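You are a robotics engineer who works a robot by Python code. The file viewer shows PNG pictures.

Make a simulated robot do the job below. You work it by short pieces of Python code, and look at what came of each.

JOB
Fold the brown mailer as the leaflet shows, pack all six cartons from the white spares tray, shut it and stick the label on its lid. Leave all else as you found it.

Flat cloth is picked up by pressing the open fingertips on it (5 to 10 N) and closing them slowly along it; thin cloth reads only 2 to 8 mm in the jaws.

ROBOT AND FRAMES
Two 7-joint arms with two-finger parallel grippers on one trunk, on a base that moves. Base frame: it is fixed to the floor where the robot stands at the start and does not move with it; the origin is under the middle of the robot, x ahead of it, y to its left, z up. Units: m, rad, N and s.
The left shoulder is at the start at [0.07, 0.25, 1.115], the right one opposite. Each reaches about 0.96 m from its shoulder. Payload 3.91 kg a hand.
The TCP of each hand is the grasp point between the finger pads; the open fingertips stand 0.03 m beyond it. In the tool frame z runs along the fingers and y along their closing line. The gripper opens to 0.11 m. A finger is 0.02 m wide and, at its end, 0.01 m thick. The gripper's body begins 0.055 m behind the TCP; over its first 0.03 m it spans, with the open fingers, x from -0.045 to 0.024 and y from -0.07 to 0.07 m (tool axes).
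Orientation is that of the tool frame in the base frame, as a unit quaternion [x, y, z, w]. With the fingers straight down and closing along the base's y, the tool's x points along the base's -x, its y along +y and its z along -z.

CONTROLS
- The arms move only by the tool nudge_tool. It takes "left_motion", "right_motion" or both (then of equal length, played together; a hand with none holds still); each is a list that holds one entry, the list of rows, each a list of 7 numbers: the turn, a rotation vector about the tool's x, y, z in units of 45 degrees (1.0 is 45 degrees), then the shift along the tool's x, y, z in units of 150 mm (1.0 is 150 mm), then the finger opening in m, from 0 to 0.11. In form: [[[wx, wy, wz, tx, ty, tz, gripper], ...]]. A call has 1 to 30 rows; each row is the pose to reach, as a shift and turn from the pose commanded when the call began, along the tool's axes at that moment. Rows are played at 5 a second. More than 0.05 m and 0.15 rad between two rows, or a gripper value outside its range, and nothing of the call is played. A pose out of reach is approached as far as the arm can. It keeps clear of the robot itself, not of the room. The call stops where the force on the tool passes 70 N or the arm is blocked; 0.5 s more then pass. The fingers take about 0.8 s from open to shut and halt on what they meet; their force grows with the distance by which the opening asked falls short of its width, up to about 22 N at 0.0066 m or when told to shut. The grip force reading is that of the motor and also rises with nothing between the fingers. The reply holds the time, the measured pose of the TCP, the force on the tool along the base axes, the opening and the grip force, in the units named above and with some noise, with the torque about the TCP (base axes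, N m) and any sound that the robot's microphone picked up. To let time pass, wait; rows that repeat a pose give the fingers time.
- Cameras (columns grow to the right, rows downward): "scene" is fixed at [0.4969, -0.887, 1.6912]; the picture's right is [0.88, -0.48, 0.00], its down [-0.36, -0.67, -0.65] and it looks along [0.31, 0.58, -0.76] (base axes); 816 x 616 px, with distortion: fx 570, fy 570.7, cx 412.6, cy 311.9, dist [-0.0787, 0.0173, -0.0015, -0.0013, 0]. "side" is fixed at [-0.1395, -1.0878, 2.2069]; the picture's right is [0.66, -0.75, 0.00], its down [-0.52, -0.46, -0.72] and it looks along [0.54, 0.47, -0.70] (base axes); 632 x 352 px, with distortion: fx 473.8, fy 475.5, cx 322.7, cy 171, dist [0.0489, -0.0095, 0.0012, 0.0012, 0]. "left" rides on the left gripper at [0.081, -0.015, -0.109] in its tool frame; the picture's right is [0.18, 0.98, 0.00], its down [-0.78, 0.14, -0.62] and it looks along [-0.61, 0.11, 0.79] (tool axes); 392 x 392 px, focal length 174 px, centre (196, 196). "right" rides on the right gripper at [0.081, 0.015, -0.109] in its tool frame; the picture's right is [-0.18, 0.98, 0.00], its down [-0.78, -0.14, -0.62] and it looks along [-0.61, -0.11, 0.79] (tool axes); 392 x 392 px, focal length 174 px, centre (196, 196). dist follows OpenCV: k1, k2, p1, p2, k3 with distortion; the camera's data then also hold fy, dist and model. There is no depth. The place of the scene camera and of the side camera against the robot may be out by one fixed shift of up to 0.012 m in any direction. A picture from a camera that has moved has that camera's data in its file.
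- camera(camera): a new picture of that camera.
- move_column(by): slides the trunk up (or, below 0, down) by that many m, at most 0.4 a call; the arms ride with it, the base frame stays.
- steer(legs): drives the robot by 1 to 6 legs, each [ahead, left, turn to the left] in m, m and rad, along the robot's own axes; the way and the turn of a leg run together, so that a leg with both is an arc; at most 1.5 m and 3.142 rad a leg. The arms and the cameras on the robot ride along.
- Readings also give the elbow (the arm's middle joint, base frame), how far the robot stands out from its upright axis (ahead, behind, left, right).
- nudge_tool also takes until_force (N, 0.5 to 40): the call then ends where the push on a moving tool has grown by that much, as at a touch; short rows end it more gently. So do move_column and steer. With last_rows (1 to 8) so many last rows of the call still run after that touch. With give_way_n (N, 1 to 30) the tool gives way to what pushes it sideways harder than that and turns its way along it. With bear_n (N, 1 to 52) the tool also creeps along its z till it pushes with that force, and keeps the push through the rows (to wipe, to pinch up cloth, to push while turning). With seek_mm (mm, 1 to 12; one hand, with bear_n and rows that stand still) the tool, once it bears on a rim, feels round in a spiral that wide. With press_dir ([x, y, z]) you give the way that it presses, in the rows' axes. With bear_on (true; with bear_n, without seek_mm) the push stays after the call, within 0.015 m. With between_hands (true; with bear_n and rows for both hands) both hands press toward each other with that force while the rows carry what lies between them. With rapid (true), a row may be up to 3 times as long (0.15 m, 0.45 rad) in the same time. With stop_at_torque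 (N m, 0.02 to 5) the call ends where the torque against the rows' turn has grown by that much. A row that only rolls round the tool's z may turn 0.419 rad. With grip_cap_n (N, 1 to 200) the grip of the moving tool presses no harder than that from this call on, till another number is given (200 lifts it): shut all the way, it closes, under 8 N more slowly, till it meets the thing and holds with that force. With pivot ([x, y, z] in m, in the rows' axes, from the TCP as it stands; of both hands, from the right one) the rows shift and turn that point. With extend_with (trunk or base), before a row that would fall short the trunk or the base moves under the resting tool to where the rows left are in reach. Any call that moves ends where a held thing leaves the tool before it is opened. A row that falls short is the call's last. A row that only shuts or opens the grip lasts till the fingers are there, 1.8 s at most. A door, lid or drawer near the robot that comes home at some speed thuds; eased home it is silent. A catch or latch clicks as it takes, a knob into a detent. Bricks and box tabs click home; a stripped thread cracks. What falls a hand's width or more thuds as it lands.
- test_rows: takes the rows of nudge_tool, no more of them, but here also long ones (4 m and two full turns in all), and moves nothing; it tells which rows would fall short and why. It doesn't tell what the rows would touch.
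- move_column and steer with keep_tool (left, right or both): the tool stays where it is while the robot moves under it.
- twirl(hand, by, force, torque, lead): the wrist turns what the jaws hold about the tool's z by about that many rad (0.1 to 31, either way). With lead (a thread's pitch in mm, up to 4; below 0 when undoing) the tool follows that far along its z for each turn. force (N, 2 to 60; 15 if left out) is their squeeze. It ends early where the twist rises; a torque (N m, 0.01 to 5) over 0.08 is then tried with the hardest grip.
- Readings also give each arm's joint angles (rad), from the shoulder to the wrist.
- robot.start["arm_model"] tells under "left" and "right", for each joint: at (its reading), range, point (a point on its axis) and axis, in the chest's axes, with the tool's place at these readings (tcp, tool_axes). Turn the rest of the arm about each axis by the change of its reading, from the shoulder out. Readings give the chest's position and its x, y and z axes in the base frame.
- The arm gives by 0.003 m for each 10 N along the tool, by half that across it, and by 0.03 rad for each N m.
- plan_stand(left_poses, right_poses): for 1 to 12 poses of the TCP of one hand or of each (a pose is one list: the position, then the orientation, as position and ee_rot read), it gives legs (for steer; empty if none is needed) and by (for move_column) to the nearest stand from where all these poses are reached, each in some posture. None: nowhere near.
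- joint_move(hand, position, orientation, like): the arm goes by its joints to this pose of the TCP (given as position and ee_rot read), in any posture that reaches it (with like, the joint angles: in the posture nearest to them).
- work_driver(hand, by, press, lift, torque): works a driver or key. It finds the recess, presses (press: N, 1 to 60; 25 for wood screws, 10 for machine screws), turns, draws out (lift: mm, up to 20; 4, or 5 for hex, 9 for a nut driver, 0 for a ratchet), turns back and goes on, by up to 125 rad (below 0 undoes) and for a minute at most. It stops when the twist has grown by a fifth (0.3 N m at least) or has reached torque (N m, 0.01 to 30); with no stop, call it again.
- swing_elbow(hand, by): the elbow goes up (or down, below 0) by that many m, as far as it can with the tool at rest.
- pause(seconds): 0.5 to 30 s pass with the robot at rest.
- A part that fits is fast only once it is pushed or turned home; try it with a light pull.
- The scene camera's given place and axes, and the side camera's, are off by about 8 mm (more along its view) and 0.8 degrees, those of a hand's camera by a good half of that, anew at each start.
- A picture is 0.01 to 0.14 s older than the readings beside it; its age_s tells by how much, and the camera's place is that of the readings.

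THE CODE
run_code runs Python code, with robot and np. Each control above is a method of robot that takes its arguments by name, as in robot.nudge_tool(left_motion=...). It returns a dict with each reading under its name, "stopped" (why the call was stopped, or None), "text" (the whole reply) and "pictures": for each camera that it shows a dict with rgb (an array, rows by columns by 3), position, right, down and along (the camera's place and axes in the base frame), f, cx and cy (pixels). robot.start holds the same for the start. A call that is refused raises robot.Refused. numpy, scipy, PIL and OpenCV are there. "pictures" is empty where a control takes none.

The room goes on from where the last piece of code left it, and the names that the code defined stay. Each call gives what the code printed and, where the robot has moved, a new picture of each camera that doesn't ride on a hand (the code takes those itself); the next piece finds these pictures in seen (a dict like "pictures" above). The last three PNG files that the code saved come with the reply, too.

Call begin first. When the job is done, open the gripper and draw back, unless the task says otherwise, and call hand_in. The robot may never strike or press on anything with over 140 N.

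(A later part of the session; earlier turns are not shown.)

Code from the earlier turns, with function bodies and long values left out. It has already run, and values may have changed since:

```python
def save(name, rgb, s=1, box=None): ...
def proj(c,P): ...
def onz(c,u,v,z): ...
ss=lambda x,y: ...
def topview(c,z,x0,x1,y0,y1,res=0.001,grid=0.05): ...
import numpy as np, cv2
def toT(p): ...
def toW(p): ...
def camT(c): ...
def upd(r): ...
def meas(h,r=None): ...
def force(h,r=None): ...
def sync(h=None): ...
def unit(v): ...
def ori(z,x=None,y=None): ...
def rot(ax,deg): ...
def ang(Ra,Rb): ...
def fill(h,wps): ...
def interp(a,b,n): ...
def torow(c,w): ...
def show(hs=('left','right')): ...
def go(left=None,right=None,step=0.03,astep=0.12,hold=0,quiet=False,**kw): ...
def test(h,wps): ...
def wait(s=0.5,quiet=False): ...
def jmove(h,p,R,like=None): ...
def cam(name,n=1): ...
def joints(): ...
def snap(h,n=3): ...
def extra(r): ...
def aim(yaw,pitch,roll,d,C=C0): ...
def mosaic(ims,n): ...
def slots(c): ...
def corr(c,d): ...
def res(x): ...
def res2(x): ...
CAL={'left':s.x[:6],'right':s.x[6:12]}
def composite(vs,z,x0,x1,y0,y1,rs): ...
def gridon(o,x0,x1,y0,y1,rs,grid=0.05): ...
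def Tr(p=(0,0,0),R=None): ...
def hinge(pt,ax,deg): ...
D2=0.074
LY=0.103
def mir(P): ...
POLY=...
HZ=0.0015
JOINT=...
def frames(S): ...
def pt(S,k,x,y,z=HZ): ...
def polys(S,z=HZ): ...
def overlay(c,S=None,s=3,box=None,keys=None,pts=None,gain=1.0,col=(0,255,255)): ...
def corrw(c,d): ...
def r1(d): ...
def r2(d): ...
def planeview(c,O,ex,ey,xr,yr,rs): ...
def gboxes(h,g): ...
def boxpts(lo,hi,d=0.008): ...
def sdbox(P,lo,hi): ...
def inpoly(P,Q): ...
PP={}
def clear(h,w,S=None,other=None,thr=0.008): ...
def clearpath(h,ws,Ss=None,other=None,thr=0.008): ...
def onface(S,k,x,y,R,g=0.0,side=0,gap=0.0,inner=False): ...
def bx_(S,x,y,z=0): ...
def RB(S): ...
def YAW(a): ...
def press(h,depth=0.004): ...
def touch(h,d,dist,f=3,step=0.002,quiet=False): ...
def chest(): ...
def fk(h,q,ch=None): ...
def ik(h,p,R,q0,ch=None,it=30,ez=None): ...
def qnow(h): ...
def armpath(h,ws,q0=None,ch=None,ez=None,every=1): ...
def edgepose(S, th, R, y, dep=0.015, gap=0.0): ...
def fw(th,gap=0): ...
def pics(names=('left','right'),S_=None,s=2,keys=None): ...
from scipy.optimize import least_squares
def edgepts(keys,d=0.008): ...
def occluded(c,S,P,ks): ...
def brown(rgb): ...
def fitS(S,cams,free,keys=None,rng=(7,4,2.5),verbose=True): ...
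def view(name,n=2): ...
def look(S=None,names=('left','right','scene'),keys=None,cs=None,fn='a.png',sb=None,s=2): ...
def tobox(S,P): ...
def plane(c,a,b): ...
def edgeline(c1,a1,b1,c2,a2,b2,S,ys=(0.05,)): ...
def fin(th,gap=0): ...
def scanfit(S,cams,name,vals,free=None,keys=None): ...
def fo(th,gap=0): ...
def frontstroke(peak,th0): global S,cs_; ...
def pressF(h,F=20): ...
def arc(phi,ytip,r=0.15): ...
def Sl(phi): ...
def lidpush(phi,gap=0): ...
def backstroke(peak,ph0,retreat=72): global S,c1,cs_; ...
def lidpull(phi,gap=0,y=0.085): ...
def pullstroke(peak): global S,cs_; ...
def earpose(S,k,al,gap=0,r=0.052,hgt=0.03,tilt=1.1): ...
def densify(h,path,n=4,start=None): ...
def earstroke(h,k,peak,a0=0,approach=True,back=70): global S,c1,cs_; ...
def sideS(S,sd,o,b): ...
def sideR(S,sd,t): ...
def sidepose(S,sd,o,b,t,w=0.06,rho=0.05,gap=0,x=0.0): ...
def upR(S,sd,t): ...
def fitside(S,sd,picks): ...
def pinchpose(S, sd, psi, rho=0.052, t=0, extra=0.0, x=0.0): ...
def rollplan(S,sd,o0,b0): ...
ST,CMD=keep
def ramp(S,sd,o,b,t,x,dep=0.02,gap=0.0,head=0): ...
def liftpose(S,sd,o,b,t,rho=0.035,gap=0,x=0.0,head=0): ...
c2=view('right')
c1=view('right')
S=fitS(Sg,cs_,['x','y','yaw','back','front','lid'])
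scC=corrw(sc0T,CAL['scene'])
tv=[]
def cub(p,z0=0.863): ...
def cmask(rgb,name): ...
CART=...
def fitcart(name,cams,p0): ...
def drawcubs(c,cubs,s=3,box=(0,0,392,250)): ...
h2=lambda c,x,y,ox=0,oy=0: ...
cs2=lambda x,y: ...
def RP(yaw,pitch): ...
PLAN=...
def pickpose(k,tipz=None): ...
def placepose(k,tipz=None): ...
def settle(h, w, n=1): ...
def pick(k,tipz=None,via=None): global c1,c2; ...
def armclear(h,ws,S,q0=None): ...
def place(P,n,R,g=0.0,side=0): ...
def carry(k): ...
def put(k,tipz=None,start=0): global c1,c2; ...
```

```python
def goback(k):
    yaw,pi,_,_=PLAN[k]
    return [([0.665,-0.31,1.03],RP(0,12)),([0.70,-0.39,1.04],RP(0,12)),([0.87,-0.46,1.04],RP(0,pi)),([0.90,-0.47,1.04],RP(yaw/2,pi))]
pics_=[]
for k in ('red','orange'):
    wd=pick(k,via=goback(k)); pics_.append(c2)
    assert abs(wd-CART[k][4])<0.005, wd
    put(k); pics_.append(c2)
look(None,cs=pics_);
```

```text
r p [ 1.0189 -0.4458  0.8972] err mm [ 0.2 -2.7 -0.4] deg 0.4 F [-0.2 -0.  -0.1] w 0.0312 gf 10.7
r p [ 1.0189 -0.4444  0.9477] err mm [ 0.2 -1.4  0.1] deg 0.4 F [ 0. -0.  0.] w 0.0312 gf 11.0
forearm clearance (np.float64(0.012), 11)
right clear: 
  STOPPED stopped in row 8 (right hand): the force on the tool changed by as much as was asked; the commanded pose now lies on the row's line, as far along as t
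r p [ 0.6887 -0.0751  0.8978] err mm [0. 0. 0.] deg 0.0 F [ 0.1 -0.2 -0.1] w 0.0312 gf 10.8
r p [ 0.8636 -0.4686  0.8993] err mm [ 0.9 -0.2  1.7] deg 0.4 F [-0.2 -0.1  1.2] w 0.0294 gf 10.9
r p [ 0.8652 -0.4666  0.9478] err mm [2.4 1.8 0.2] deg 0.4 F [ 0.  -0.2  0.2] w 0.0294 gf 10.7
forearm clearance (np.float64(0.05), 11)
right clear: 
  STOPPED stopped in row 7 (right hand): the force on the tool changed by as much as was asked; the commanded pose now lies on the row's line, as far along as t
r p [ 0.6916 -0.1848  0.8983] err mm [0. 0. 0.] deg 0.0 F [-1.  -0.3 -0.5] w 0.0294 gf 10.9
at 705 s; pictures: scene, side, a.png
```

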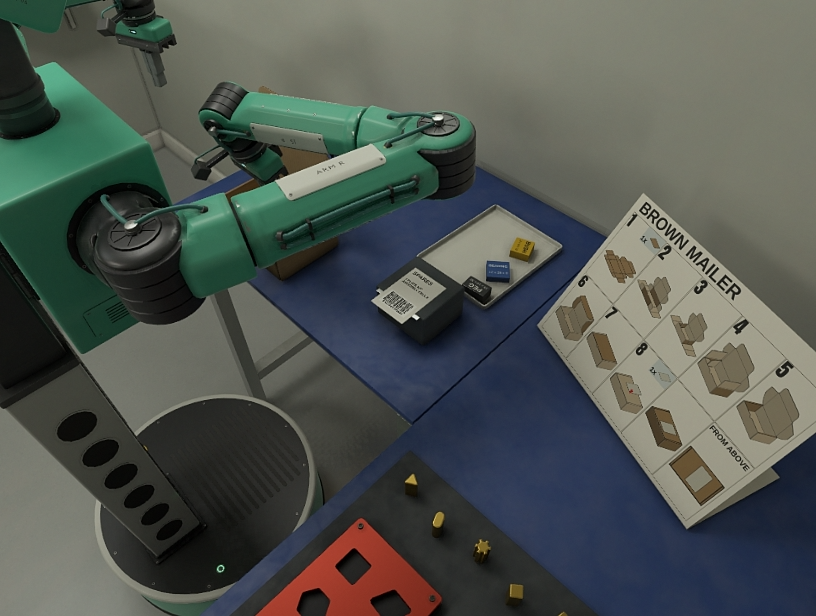

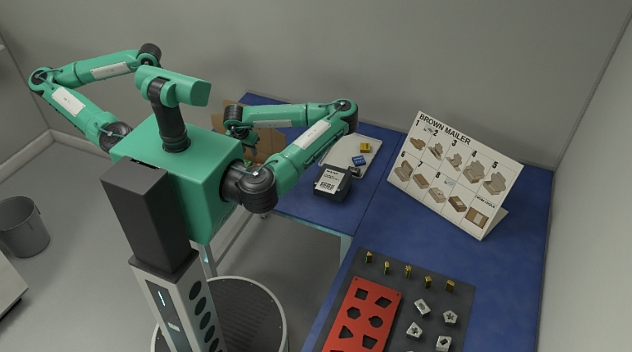

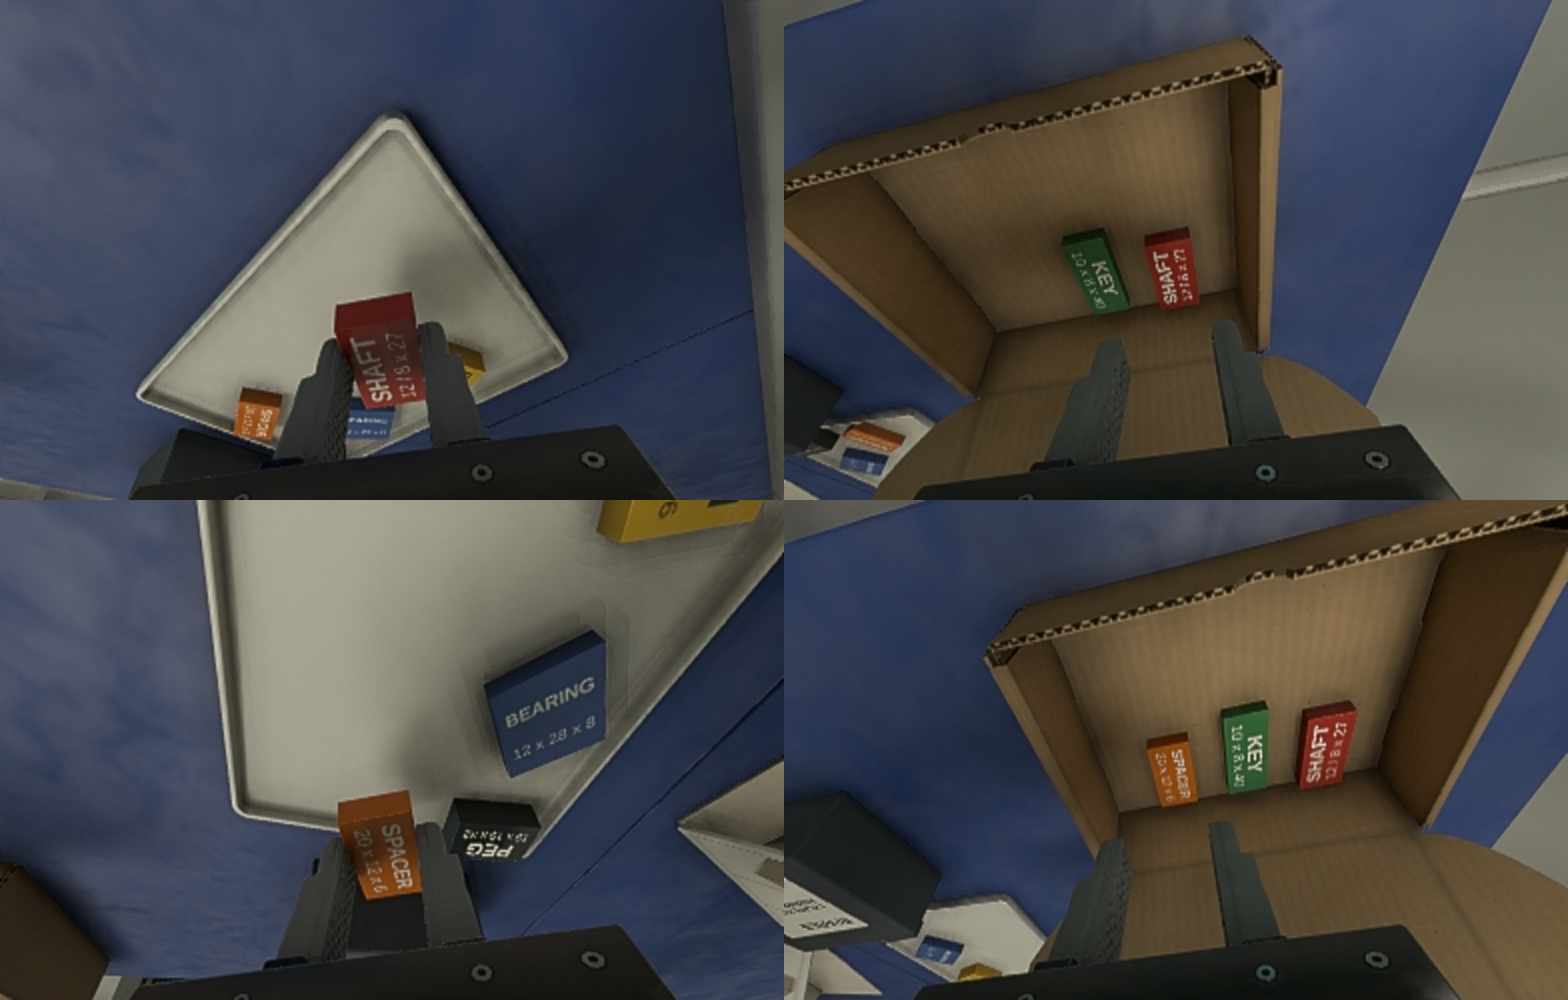

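```python
cs_=[view('right'),view('scene'),view('side')]
S=fitS(S,cs_,['x','y','yaw','back'])
for uv in [(1148,741),(1186,734),(1222,710),(1265,702),(1303,709),(1352,702)]: print(tobox(S,onz(pics_[3],(uv[0]-784)/2,(uv[1]-500)/2,0.864)))
PLAN['blue']=(-48.9,6,-0.026,0.0); PLAN['yellow']=(-160.7,6,-0.022,0.057); PLAN['black']=(-83.5,6,-0.021,-0.056)
pics_=[]
for k in ('blue','yellow'):
    wd=pick(k,via=goback(k)); pics_.append(c2)
    assert abs(wd-CART[k][4])<0.005, wd
    put(k); pics_.append(c2)
look(None,cs=pics_);
```

```text
fit n=195 med=0.41 x=0.6614 y=-0.1288 yaw=1.2(0.1) back=86.5(0.2)
[ 0.012  -0.0729  0.004 ]
[ 0.0123 -0.0451  0.004 ]
[ 0.0003 -0.0185  0.004 ]
[0.0006 0.0104 0.004 ]
[0.0105 0.0365 0.004 ]
[0.0122 0.0693 0.004 ]
r p [ 0.9094 -0.5377  0.8974] err mm [-2.2 -2.6  0.5] deg 0.1 F [-0.   0.1  0.1] w 0.0450 gf 10.6
r p [ 0.9088 -0.5381  0.9485] err mm [-2.8 -3.   1.6] deg 0.1 F [-0.   0.6 -0. ] w 0.0450 gf 10.2
forearm clearance (np.float64(0.043), 11)
right clear: 
  STOPPED stopped in row 8 (right hand): the force on the tool changed by as much as was asked; the commanded pose now lies on the row's line, as far along as t
r p [ 0.633  -0.1313  0.8969] err mm [0. 0. 0.] deg 0.0 F [ 0.6  0.1 -0.5] w 0.0450 gf 11.0
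r p [ 0.9974 -0.5357  0.8954] err mm [ 1.4  3.1 -1.5] deg 0.2 F [-0.7  0.4  2.7] w 0.0394 gf 11.0
r p [ 0.9974 -0.5374  0.9443] err mm [ 1.3  1.4 -2.6] deg 0.2 F [ 0.2  0.3 -0.2] w 0.0394 gf 10.6
forearm clearance (np.float64(0.02), 11)
right clear: 
  STOPPED stopped in row 8 (right hand): the force on the tool changed by as much as was asked; the commanded pose now lies on the row's line, as far along as t
r p [ 0.6352 -0.0716  0.894 ] err mm [0. 0. 0.] deg 0.0 F [ 0.6 -0.3  0.3] w 0.0394 gf 10.4
at 765 s; pictures: scene, side, a.png
```

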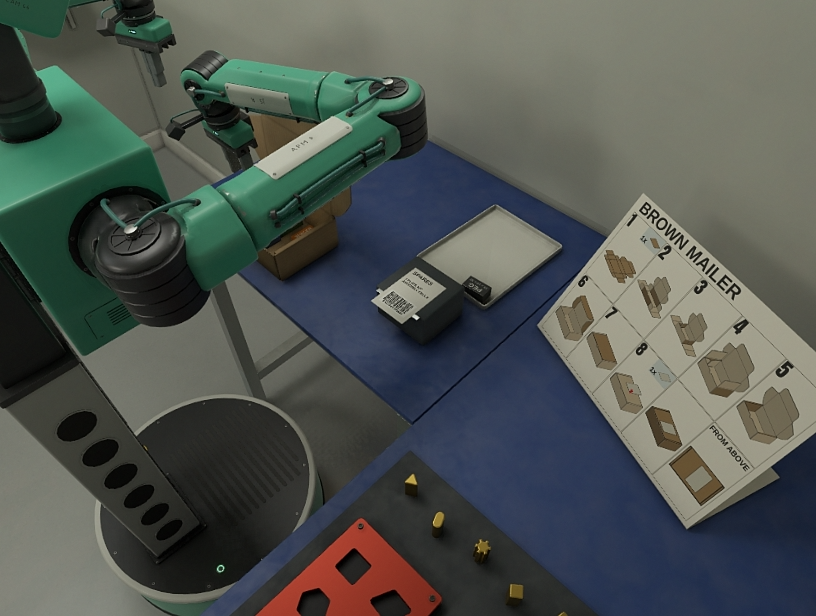

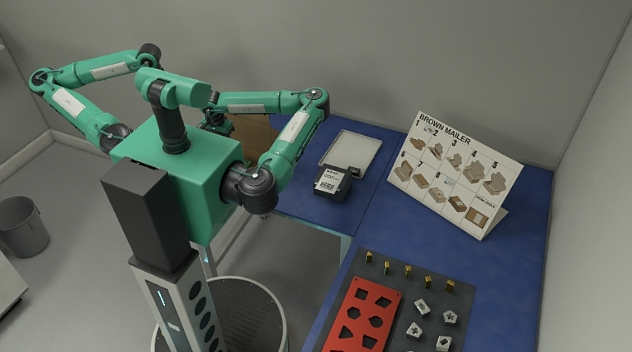

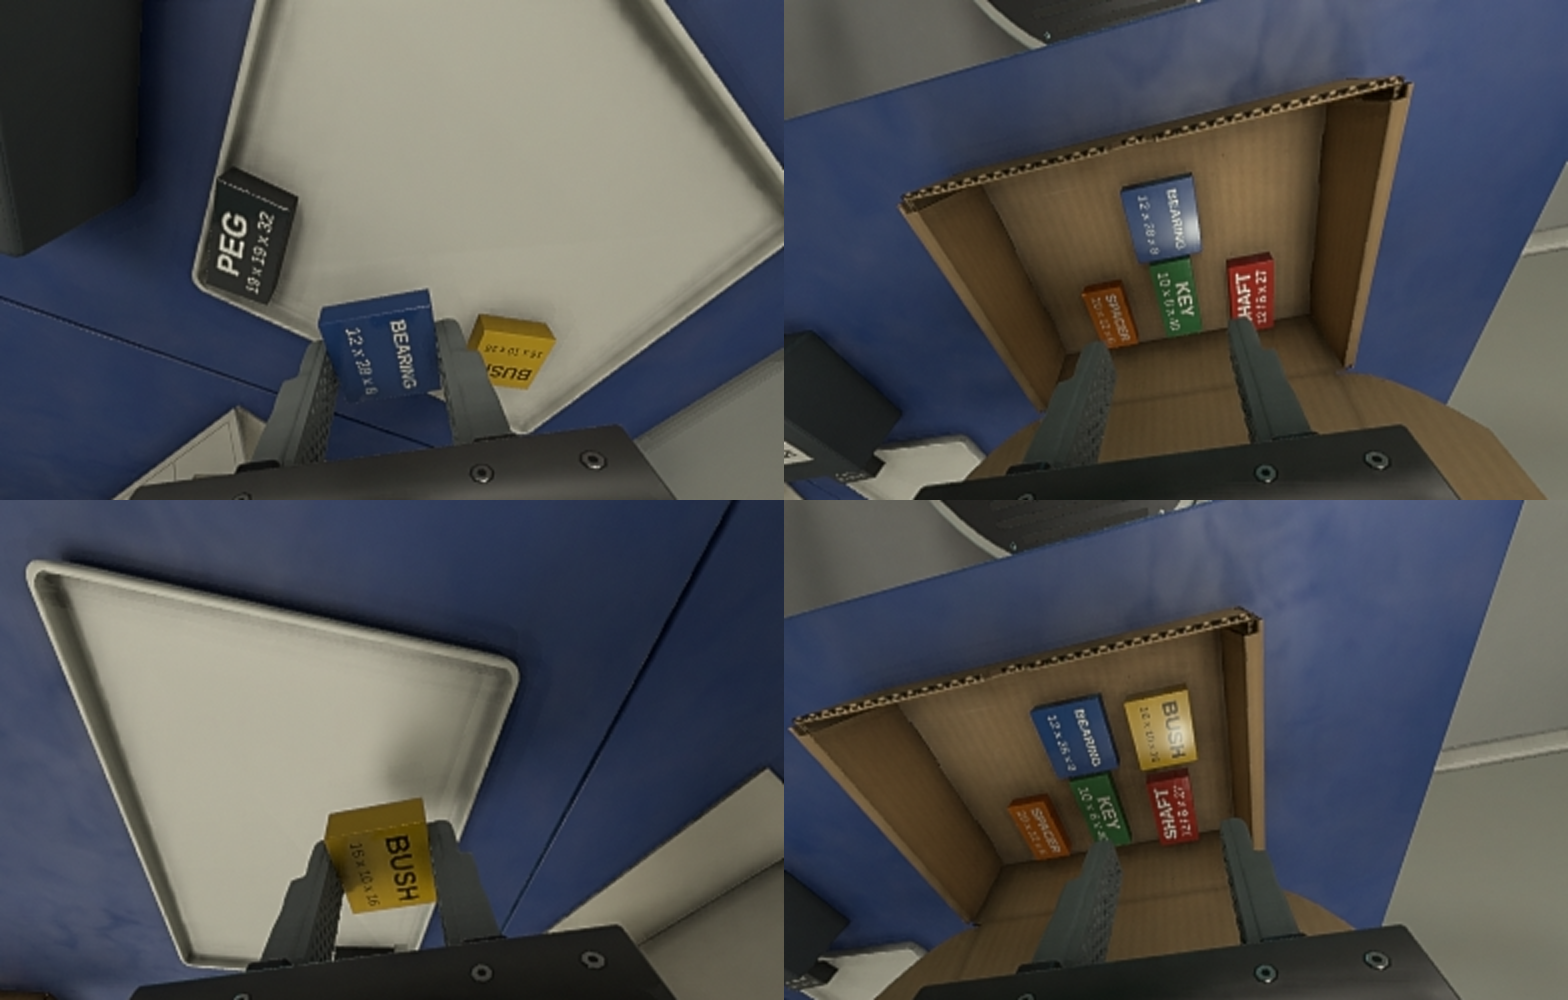

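```python
p,n,e=fitcart('black',[tv[1],tv[2],pics_[0]],CART['black']); print(p,n,e); 
CART['black']=np.r_[p[:3],0.051,0.032,p[5]]; PLAN['black']=(p[2]-180,6,-0.021,-0.056)
clearpath('right',[pickpose('black',0.874)],S)
wd=pick('black',0.874,via=goback('black'))
look(None,cs=[c1,c2]); print(wd)
```

```text
[ 0.8396 -0.5449 96.7925  0.0498  0.0301  0.021 ] 3 1.308311123098002
right clear: 
r p [ 0.8409 -0.5405  0.9046] err mm [0.3 1.  0.8] deg 0.3 F [-0.4  0.5  2.2] w 0.0324 gf 10.2
r p [ 0.8416 -0.5415  0.9519] err mm [ 1.  -0.1 -1.9] deg 0.3 F [-0.3 -0.  -0.3] w 0.0295 gf 11.1
0.0295
at 783 s; pictures: scene, side, a.png
```

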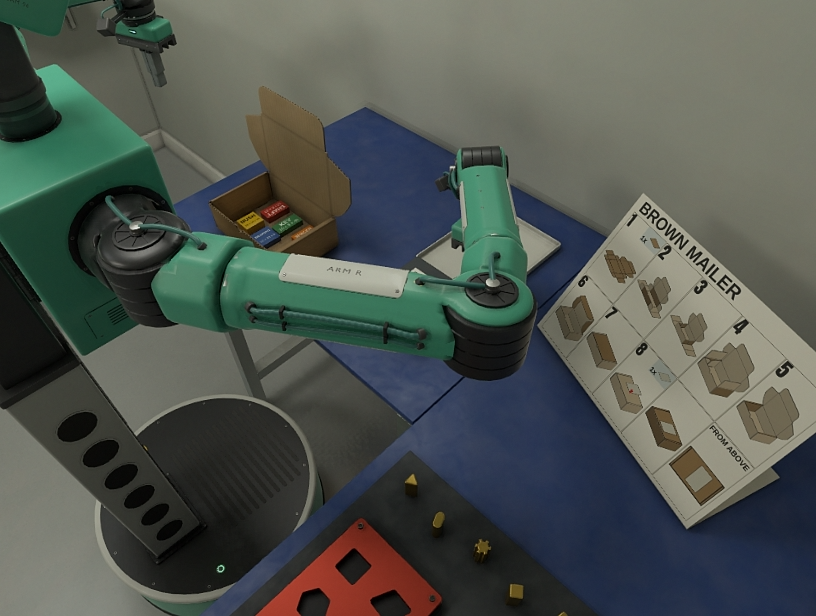

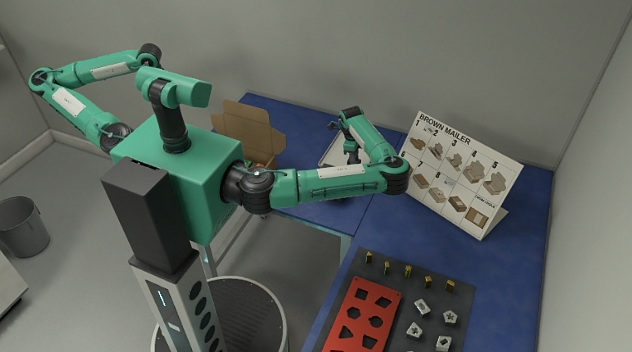

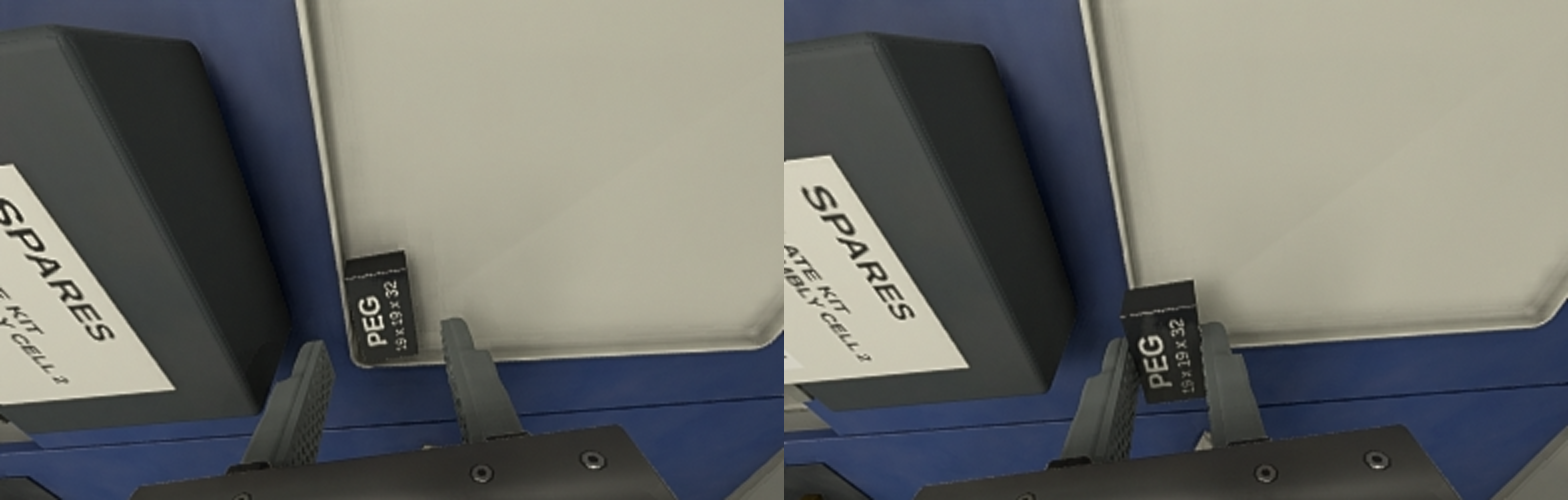

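```python
put('black',0.874)
go(right=[([0.655,-0.27,1.04],RP(0,8))],quiet=True); wait(0.5,True)
cs_=[view('right'),view('scene',4)]
save('a.png',np.hstack([overlay(c2,None,2,(0,0,392,250)),overlay(cs_[0],None,2,(0,0,392,250))]))
save('b.png',np.hstack([overlay(scC,None,3.5,(360,190,570,355)),overlay(cs_[1],None,3.5,(360,190,570,355))]))
```

```text
forearm clearance (np.float64(0.063), 11)
right clear: 
  STOPPED stopped in row 8 (right hand): the force on the tool changed by as much as was asked; the commanded pose now lies on the row's line, as far along as t
r p [ 0.6382 -0.1844  0.9028] err mm [0. 0. 0.] deg 0.0 F [ 0.8 -0.5 -0.4] w 0.0295 gf 11.0
at 800 s; pictures: scene, side, a.png, b.png
```

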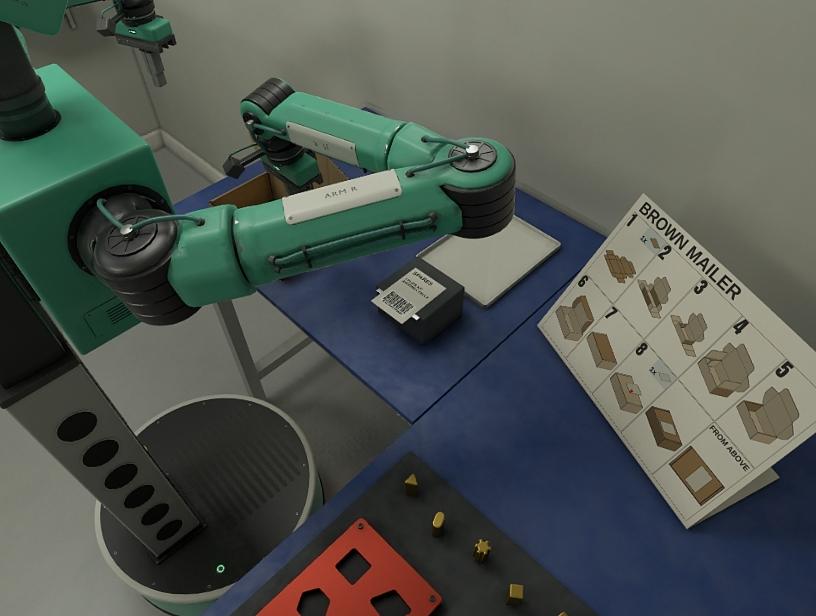

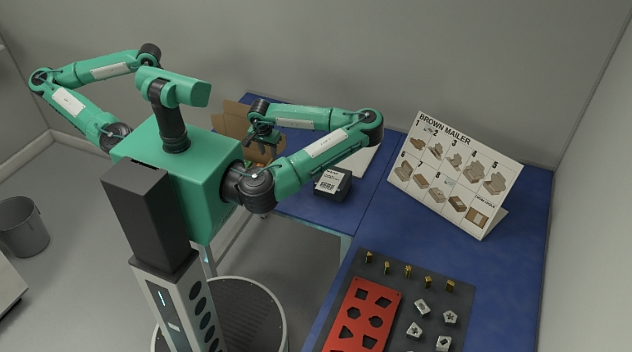

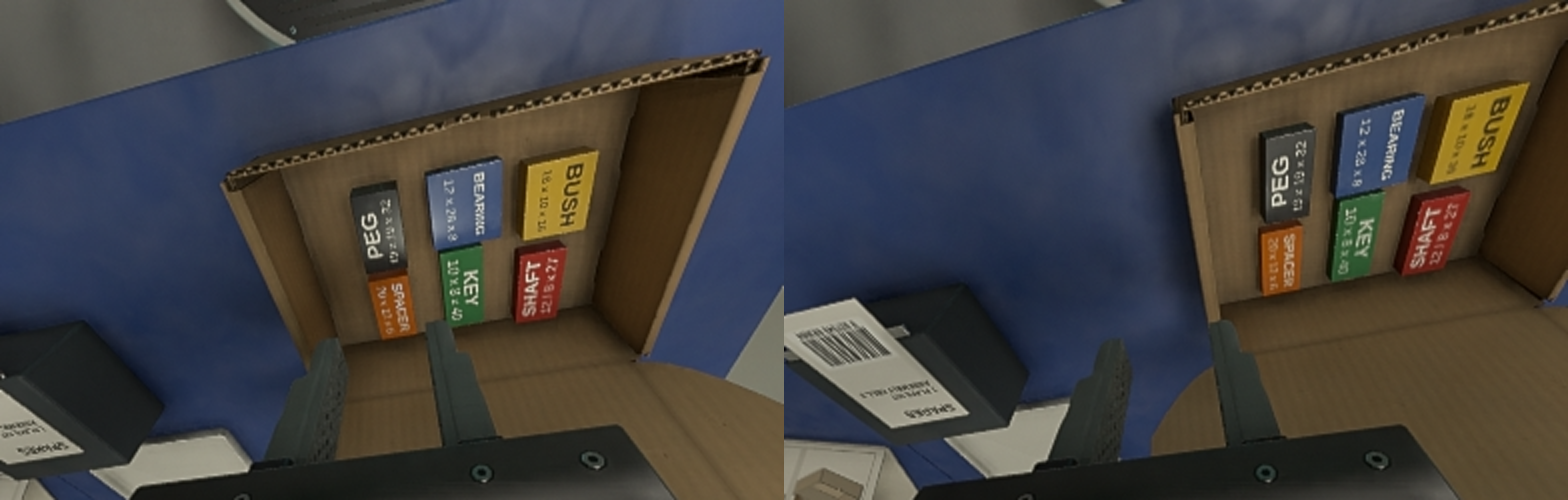

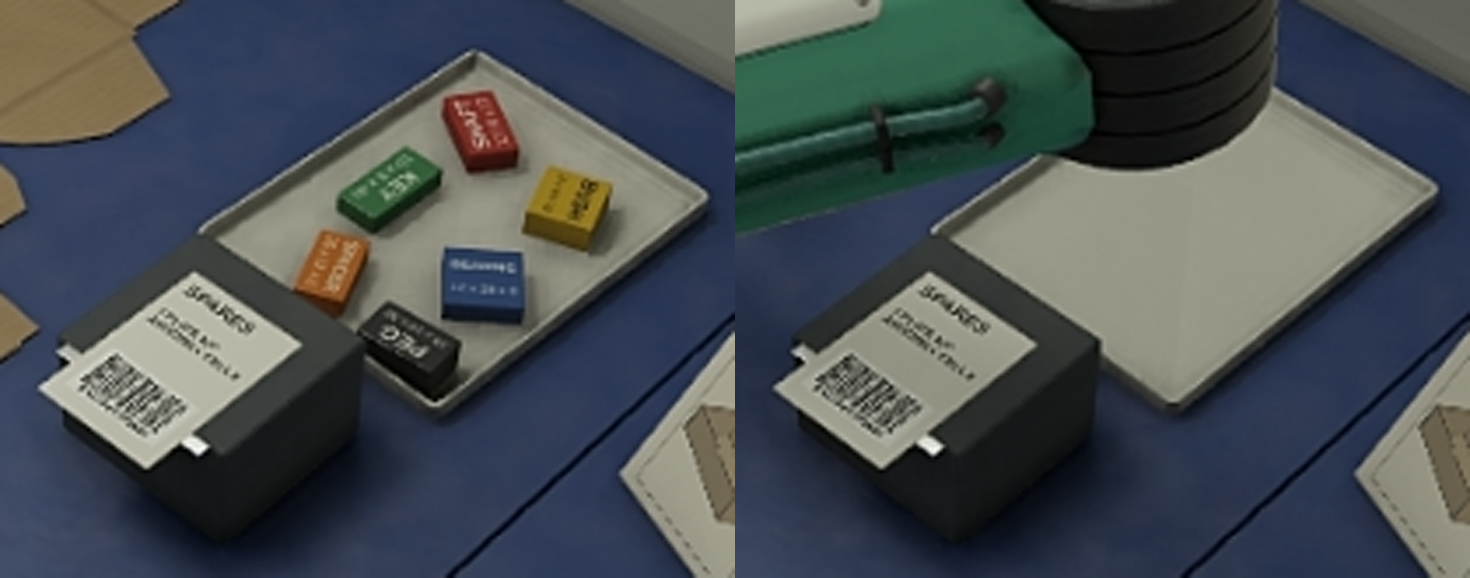

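```python
go(right=[([0.67,-0.38,1.10],RP(0,0),0.03)],left=[([0.70,0.16,1.12],YAW(60),0.03)],quiet=True)
r=upd(robot.steer(legs=[[-0.22,0.05,0]])); print(extra(r),r['stopped']); sync()
r=upd(robot.move_column(by=0.06)); sync(); joints(); show()
cs_=[view('right'),view('left'),view('scene'),view('side')]
S=fitS(S,cs_,['x','y','yaw','back','lid','tuck','dL','dR','front'])
def dustpose(S,sd,al,tau=42,g=0.005,out=0.0,rad=0.027,xf=0.226):
    sg=1 if sd=='L' else -1; F=frames(dict(S,**{'d'+sd:al}))['d'+sd]; t=np.radians(tau)
    z=F[:3,:3]@np.array([-np.cos(t),-sg*np.sin(t),0]); R=ori(z,x=F[:3,0])
    P=(F@np.array([xf,sg*(LY+rad),HZ,1]))[:3]
    return (P-z*(0.03+out),R,g)
def wallgrip(S,sd,x=-0.04,pitch=12,g=0.0,up=0.0):
    sg=1 if sd=='L' else -1; R=RB(S)@RP(0,pitch)
    return (bx_(S,x,sg*0.1135,0.028)-R[:,2]*(0.03+up),R,g)
als=[0,20,40,60,80,100,115,128]
for sd,h,o in (('L','left','right'),('R','right','left')):
    S_=S if sd=='L' else dict(S,dL=88)
    hw=wallgrip(S_,'R' if sd=='L' else 'L',-0.045,14,0.009)
    ws=[dustpose(S_,sd,a) for a in als]
    clearpath(h,ws,[dict(S_,**{'d'+sd:a}) for a in als],hw,thr=0.012); clearpath(o,[hw],S_,thr=0.012); armpath(h,ws,every=3); armpath(o,[hw])
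```

```text
[] None
l q [1.995, 1.274, -1.691, 2.203, -1.3, 1.728, -1.145] elbow [0.245 0.494 1.308]
r q [1.819, 0.93, -1.529, 2.321, -1.299, 1.642, -1.745] elbow [ 0.356 -0.691  1.319]
chest [ 0.052 -0.129  1.254] base [ 0.049 -0.13 ] head -0.3
l p [0.478  0.2095 1.1804] err mm [0. 0. 0.] deg 0.0 F [-0.4  1.2 -0.1] w 0.0301 gf 0.1
r p [ 0.448  -0.3311  1.1588] err mm [0. 0. 0.] deg 0.0 F [-0.3  0.5 -0.3] w 0.0295 gf 0.1
fit n=401 med=0.39 x=0.6638 y=-0.1304 yaw=1.2(0.2) back=87.2(1.0) lid=1.2(1.3) tuck=-3.4(1.2) dL=4.6(1.1) dR=-2.3(1.2) front=86.4(0.6)
left clear: f+/dL 1@0, f-/dL 1@1, F+/dL 1@0, F-/dL 1@1, f+/lid 6@7, ball/other.ball 4@7
right clear: F+/front 9@0, F-/front 11@0, f+/feR 2@0, f-/feR 4@0, F+/feR 2@0, F-/feR 4@0, f+/oR 5@0, f-/oR 0@0, F+/oR 6@0, F-/oR 0@0, F+/sR -1@0, F-/sR 0@0, f+/iR -1@0, f-/iR 6@0, F+/iR -0@0, F-/iR 6@0
0 [ 1.49  0.69 -1.64  1.34 -0.94  1.05 -1.1 ] elb [0.44 0.36 1.23]  
3 [ 1.77  0.71 -2.03  1.89 -2.15  0.71  1.02] elb [0.43 0.37 1.31]  
6 [ 1.69  0.36 -1.91  1.75 -2.19  1.51  1.95] elb [0.5  0.24 1.29]  
7 [ 1.66  0.27 -1.88  1.63 -2.12  1.64  2.09] elb [0.51 0.21 1.28]  
0 [ 1.42  0.58 -1.8   1.85 -2.03  1.25 -1.79] elb [ 0.46 -0.58  1.2 ]  
right clear: f+/dR 1@2, f-/dR 1@7, F+/dR 1@2, F-/dR 1@7, f-/lid 7@7, ball/other.ball 4@7
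left clear: F+/front 11@0, F-/front 9@0, f+/feL 4@0, f-/feL 2@0, F+/feL 4@0, F-/feL 2@0, f+/oL 0@0, f-/oL 6@0, F+/oL 0@0, F-/oL 6@0, F+/sL 0@0, F-/sL -0@0, f+/iL 6@0, f-/iL -0@0, F+/iL 6@0, F-/iL -0@0
0 [ 1.43  0.64 -1.55  1.27 -0.99  1.13 -1.14] elb [ 0.44 -0.61  1.21]  
3 [ 1.68  0.72 -1.91  1.85 -2.09  0.74  0.87] elb [ 0.43 -0.63  1.28]  
6 [ 1.61  0.37 -1.81  1.74 -2.26  1.53  1.86] elb [ 0.49 -0.51  1.26]  
7 [ 1.59  0.28 -1.78  1.62 -2.2   1.67  2.  ] elb [ 0.5  -0.47  1.26]  
0 [ 1.53  0.56 -1.93  1.87 -1.99  1.18 -1.67] elb [0.47 0.31 1.23]
at 806 s; pictures: scene, side
```

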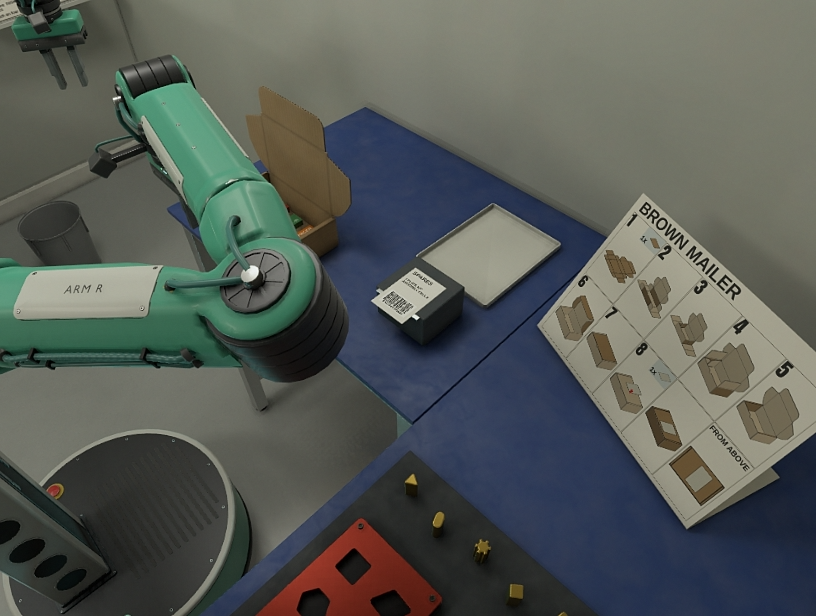

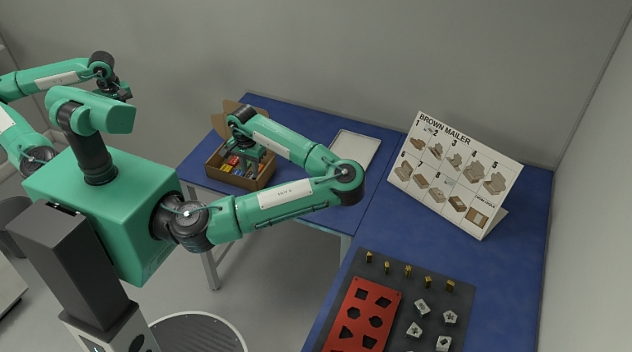

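```python
S.update(lid=0,tuck=0,dL=3,dR=0,back=87)
for tau,x,pi in ((35,-0.045,3),(32,-0.045,3),(35,-0.03,0)):
    hw=wallgrip(S,'R',x,pi,0.009); w=dustpose(S,'L',128,tau,rad=0.029)
    print(tau,x,pi,{k:round(float(v)*1e3) for k,v in clear('left',w,dict(S,dL=128),hw,0.02).items() if 'dL' not in k})
hw=wallgrip(S,'R',-0.045,3,0.035)
go(right=[(hw[0]+[0,0,0.10],hw[1],0.035)],quiet=True,hold=2)
a=dustpose(S,'L',3,34,0.03,0.07,0.029)
go(left=[(a[0]+[-0.1,0.1,0.05],a[1],0.03),(a[0]+[0,0.05,0.03],),a],quiet=True,hold=3)
cs_=[view('right'),view('left'),view('scene'),view('side')]
S=fitS(S,cs_,['x','y','yaw','back','dL','dR'])
look(S,cs=cs_[:2]);
```

```text
35 -0.045 3 {'f+/lid': 8, 'f-/lid': 17, 'F+/lid': 16, 'body/tuck': 9, 'ball/other.ball': 17}
32 -0.045 3 {'f+/lid': 7, 'f-/lid': 16, 'F+/lid': 15, 'body/tuck': 6, 'ball/other.ball': 24}
35 -0.03 0 {'f+/lid': 8, 'f-/lid': 17, 'F+/lid': 16, 'body/tuck': 9, 'ball/other.ball': 18}
fit n=372 med=0.51 x=0.6617 y=-0.1337 yaw=1.1(0.2) back=86.9(0.1) dL=7.7(0.8) dR=0.6(0.8)
at 811 s; pictures: scene, side, a.png
```

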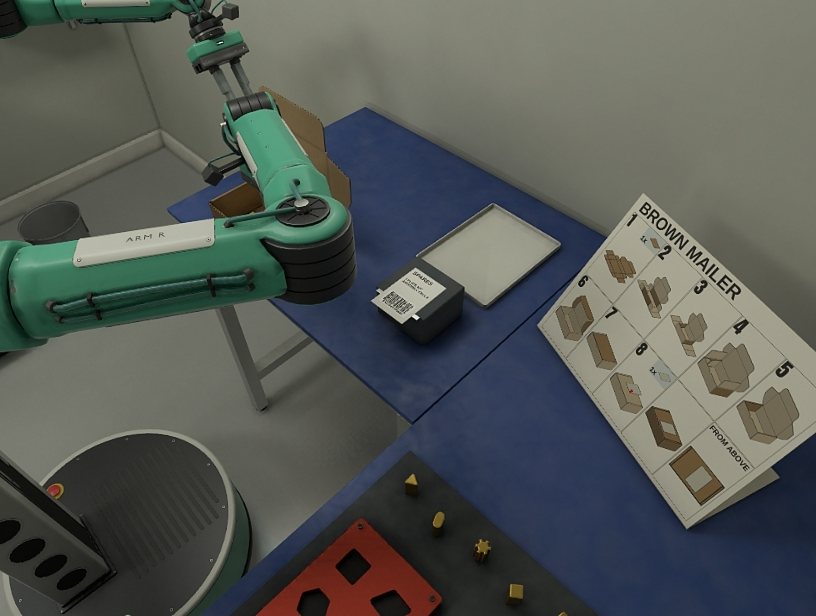

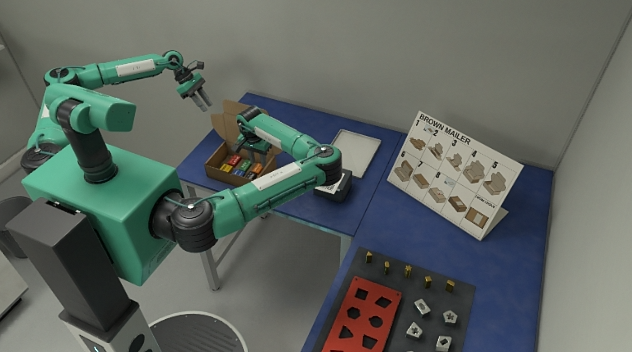

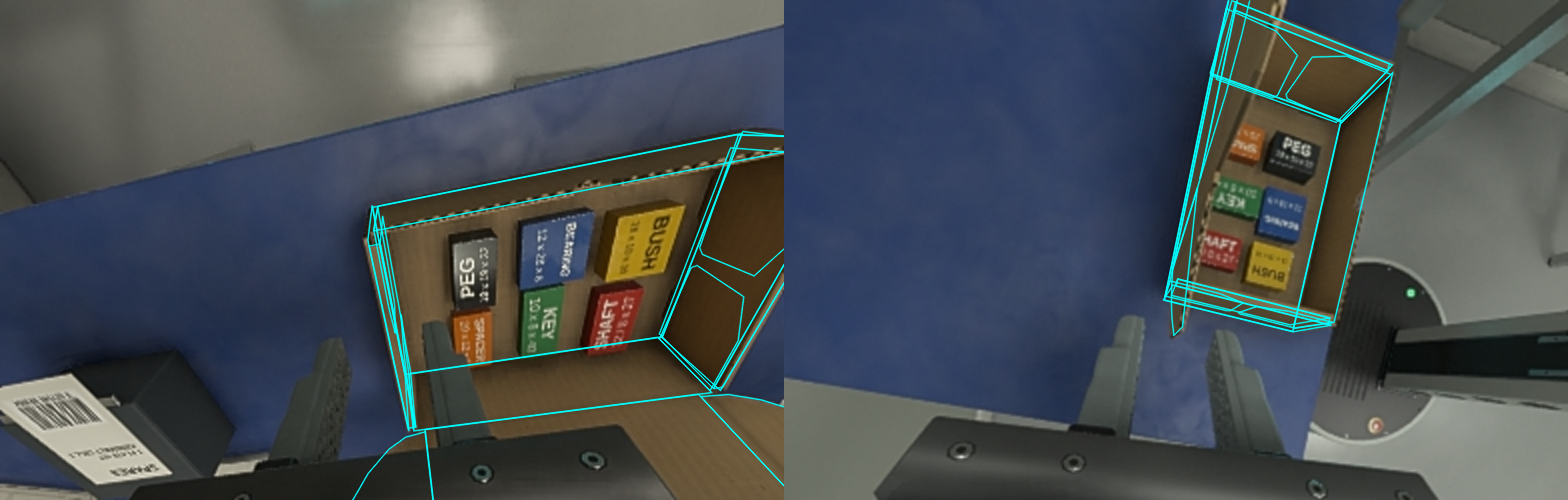

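```python
ims=[]
for c in cs_[:2]:
    p,R=c['tool']; w=ST['last'][c['hand']+'_width']/2
    P=[p+R@np.array([x,y,z]) for x in (0.01,-0.01) for y in (-w,w) for z in (0.03,0.0,-0.03)]
    ims.append(overlay(c,None,6,(130,140,265,240),pts=P,gain=1.5))
save('a.png',np.hstack(ims)); print(CAL)
```

```text
{'left': array([-0.0018,  0.0031, -0.0004,  0.0033,  0.0011, -0.0009]), 'right': array([ 0.0012,  0.0016,  0.0002, -0.0069, -0.0008,  0.0004]), 'scene': array([ 0.0121, -0.0022, -0.007 , -0.0046,  0.0013,  0.0215]), 'side': array([-0.0021,  0.0137,  0.0046, -0.0026,  0.0018, -0.0046])}
at 811 s; pictures: a.png
```

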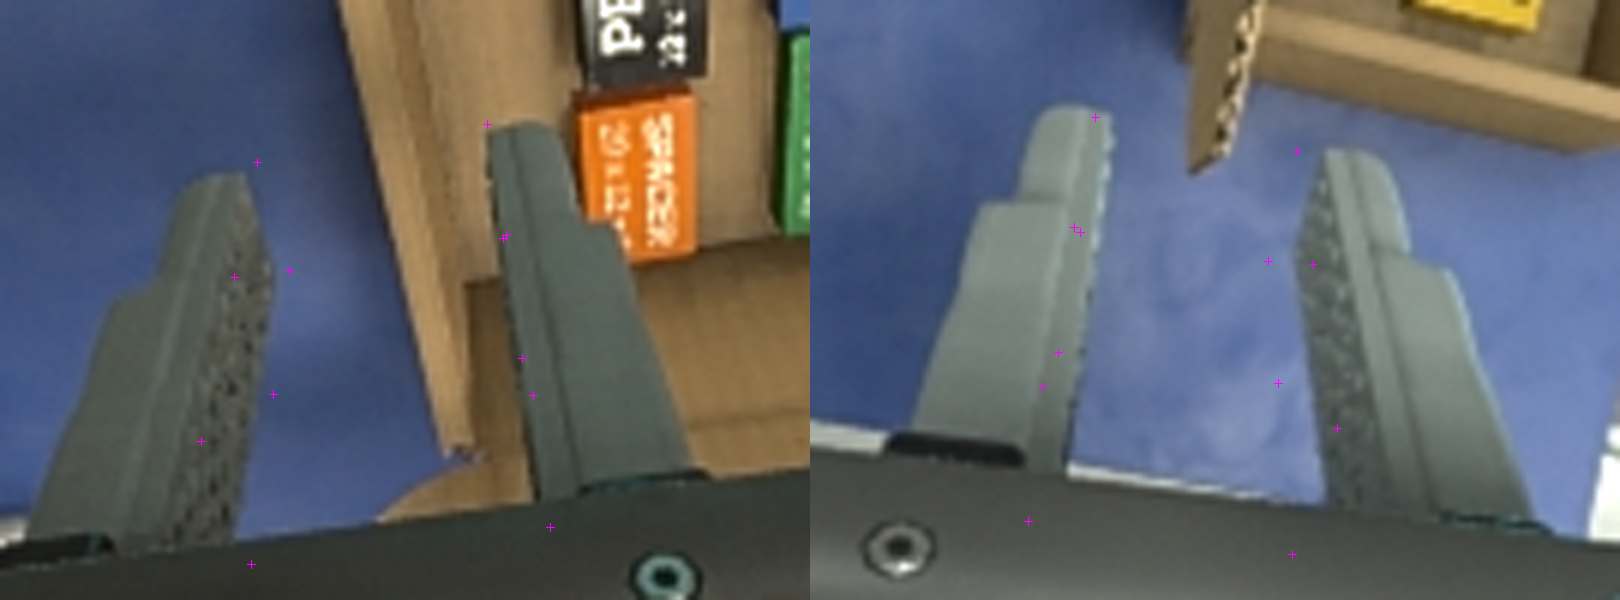

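```python
raw=[]
for h,pp in (('right',[((0.01,-1),(245,173)),((0.01,1),(488,127)),((-0.01,-1),(273,264))]),('left',[((0.01,-1),(1114-810,108)),((0.01,1),(1325-810,150)),((-0.01,1),(1296-810,255))])):
    c=cam(h); c['tool']=meas(h); c['hand']=h; p,R=c['tool']; w=ST['last'][h+'_width']/2
    raw+=[(c,p+R@np.array([x,sy*w,0.0295]),np.array([130+u/6,140+v/6])) for (x,sy),(u,v) in pp]
def res3(x):
    D={'left':x[:6],'right':x[6:12]}
    return np.r_[res(x),(x[20]-0.862)/0.0005,np.concatenate([(proj(corr(c,D[c['hand']]),P)-uv)*3 for c,P,uv in raw])]
x0=np.r_[CAL['left'],CAL['right'],0.6079,-0.0091,0.6867,-0.0097,0.6065,-0.2287,0.6854,-0.2294,0.862]
s=least_squares(res3,x0,x_scale=0.001); print(s.x,np.std(res(s.x)),np.round(s.fun[-12:]/3,1))
CAL['left']=s.x[:6]; CAL['right']=s.x[6:12]
cs_=[view('right'),view('left'),view('scene'),view('side')]
S=fitS(dict(S,dL=3),cs_,['x','y','yaw','back','lid','dL','dR'])
look(S,cs=cs_[:2]);
```

```text
[-0.0067 -0.0025  0.0011 -0.0125  0.0142 -0.0078 -0.001   0.003   0.0027 -0.0005  0.0034 -0.0054  0.608  -0.0105  0.686  -0.0107  0.6076 -0.2278  0.6857
 -0.2282  0.8621] 0.5808116206756688 [ 0.2 -1.5 -1.1 -0.   1.   1.8  0.7  0.3 -0.2 -0.9 -0.8  0.6]
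fit n=385 med=0.47 x=0.6617 y=-0.1336 yaw=1.8(0.1) back=87.4(0.8) lid=-0.4(1.1) dL=2.8(0.9) dR=1.2(1.0)
at 811 s; pictures: a.png
```

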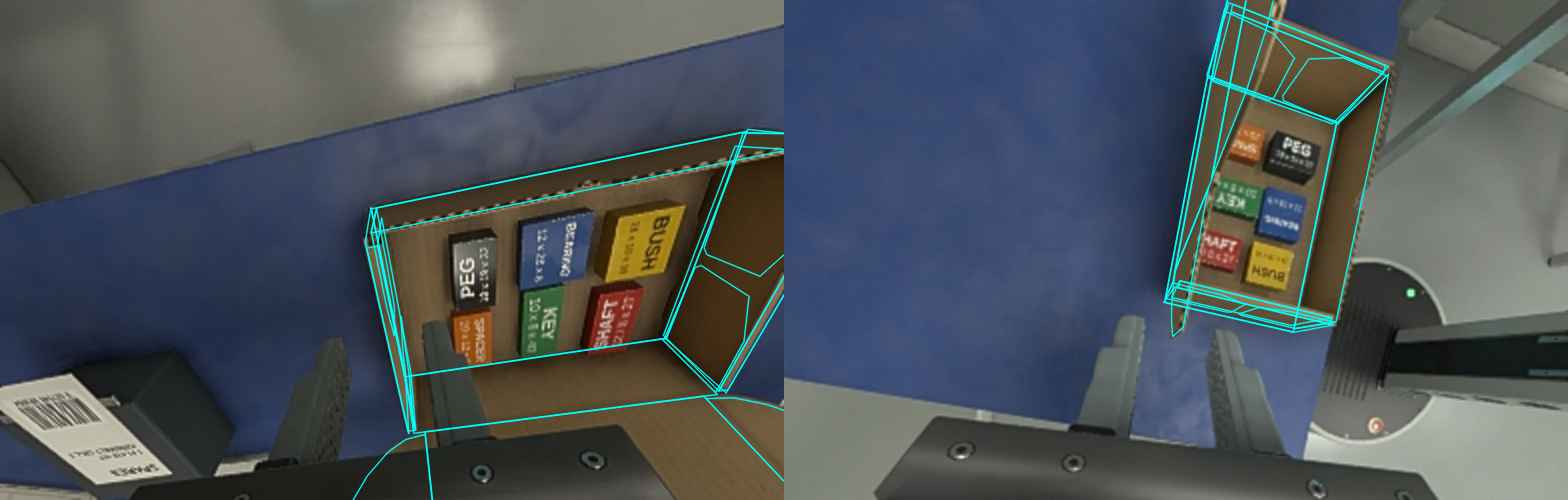

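```python
POLY['oL']=[(-0.075,0.1175),(0.075,0.1175),(0.075,0.188),(-0.075,0.188)]; POLY['sL']=[(-0.072,0.188),(0.072,0.188),(0.072,0.1955),(-0.072,0.1955)]; POLY['iL']=[(-0.072,0.1955),(0.072,0.1955),(0.068,0.263),(-0.068,0.263)]
POLY['floor']=[(-D2,-0.1175),(D2,-0.1175),(D2,0.1175),(-D2,0.1175)]
for k in 'osi': POLY[k+'R']=mir(POLY[k+'L'])
for sname,sg in (('L',1),('R',-1)):
    JOINT['o'+sname]=('floor',(0,sg*0.1175,HZ),(sg,0,0)); JOINT['i'+sname]=('s'+sname,(0,sg*0.1955,HZ),(sg,0,0))
for k,P in POLY.items():
    P=np.array(P); g=np.stack(np.meshgrid(np.arange(P[:,0].min(),P[:,0].max(),0.005),np.arange(P[:,1].min(),P[:,1].max(),0.005)),-1).reshape(-1,2)
    e=np.concatenate([np.linspace(P[i],P[(i+1)%len(P)],int(np.linalg.norm(P[i]-P[(i+1)%len(P)])/0.003)+2) for i in range(len(P))])
    q=np.r_[g[inpoly(P,g)],e]; PP[k]=np.c_[q,np.full(len(q),HZ),np.ones(len(q))]
VIS=['front','back','lid','tuck','dL','dR','oL','oR','iL','iR']
def refit(free=('x','y','yaw','back','lid'),names=('right','left','scene','side')):
    global S,cs_
    cs_=[view(n) for n in names]; S=fitS(S,cs_,list(free),keys=VIS); return cs_
refit()
def gripwall(h,sd,x=-0.045,pitch=3):
    hw=wallgrip(S,sd,x,pitch,0.026)
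    go(**{h:[(hw[0]+[0,0,0.065],hw[1],0.026)]},quiet=True,hold=2)
    e=meas(h)[0]-CMD[h][0]; e[2]=0
    go(**{h:[(hw[0]-e,hw[1],0.026)]},step=0.008,until_force=4,quiet=True)
    go(**{h:[(None,None,0.0)]},hold=4,grip_cap_n=200)
gripwall('right','R')
refit()
TAU=35
a=dustpose(S,'L',3,TAU,0.026,0.07,0.029); b=dustpose(S,'L',3,TAU,0.026,0.0,0.029)
go(left=[a],quiet=True); go(left=[b],step=0.01,hold=2); c1=view('left')
go(left=[(None,None,0.0055)],hold=4)
for al in (20,40,60): go(left=[dustpose(S,'L',al,TAU,0.0055,0,0.029)],step=0.006,astep=0.06,hold=3)
show(['right']); look(None,cs=[c1,view('left'),view('right'),view('side')]);
```

```text
fit n=321 med=0.53 x=0.6619 y=-0.1329 yaw=1.7(0.1) back=87.2(0.7) lid=0.1(1.1)
  >> ['heard: click, click']
r p [ 0.619  -0.2453  0.9195] err mm [-0.8  0.6  1.5] deg 0.1 F [-0.   0.2 -0. ] w 0.0089 gf 22.3
fit n=323 med=0.47 x=0.6613 y=-0.1307 yaw=1.6(0.1) back=86.6(0.6) lid=0.2(0.8)
l p [0.7401 0.0213 1.038 ] err mm [1.5 0.5 0.1] deg 0.2 F [-0.3 -0.2 -0.2] w 0.0259 gf 0.1
l p [0.7398 0.0212 1.0378] err mm [ 1.3  0.5 -0.1] deg 0.1 F [-0.2  0.1  0. ] w 0.0055 gf 0.1
l p [0.7267 0.019  1.0403] err mm [1.5 1.3 1.6] deg 0.2 F [-0.4  0.4  0.2] w 0.0066 gf 2.9
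l p [0.7118 0.0099 1.04  ] err mm [0.2 0.7 0.6] deg 0.1 F [-0.3  1.4 -0.2] w 0.0068 gf 2.6
l p [ 0.703  -0.0029  1.0413] err mm [1.3 0.5 1.3] deg 0.4 F [0.2 1.7 0.3] w 0.0060 gf 1.4
r p [ 0.6187 -0.2459  0.9195] err mm [-1.1 -0.1  1.5] deg 0.3 F [ 0.2 -1.4  0. ] w 0.0088 gf 22.4
at 828 s; pictures: scene, side, a.png
```

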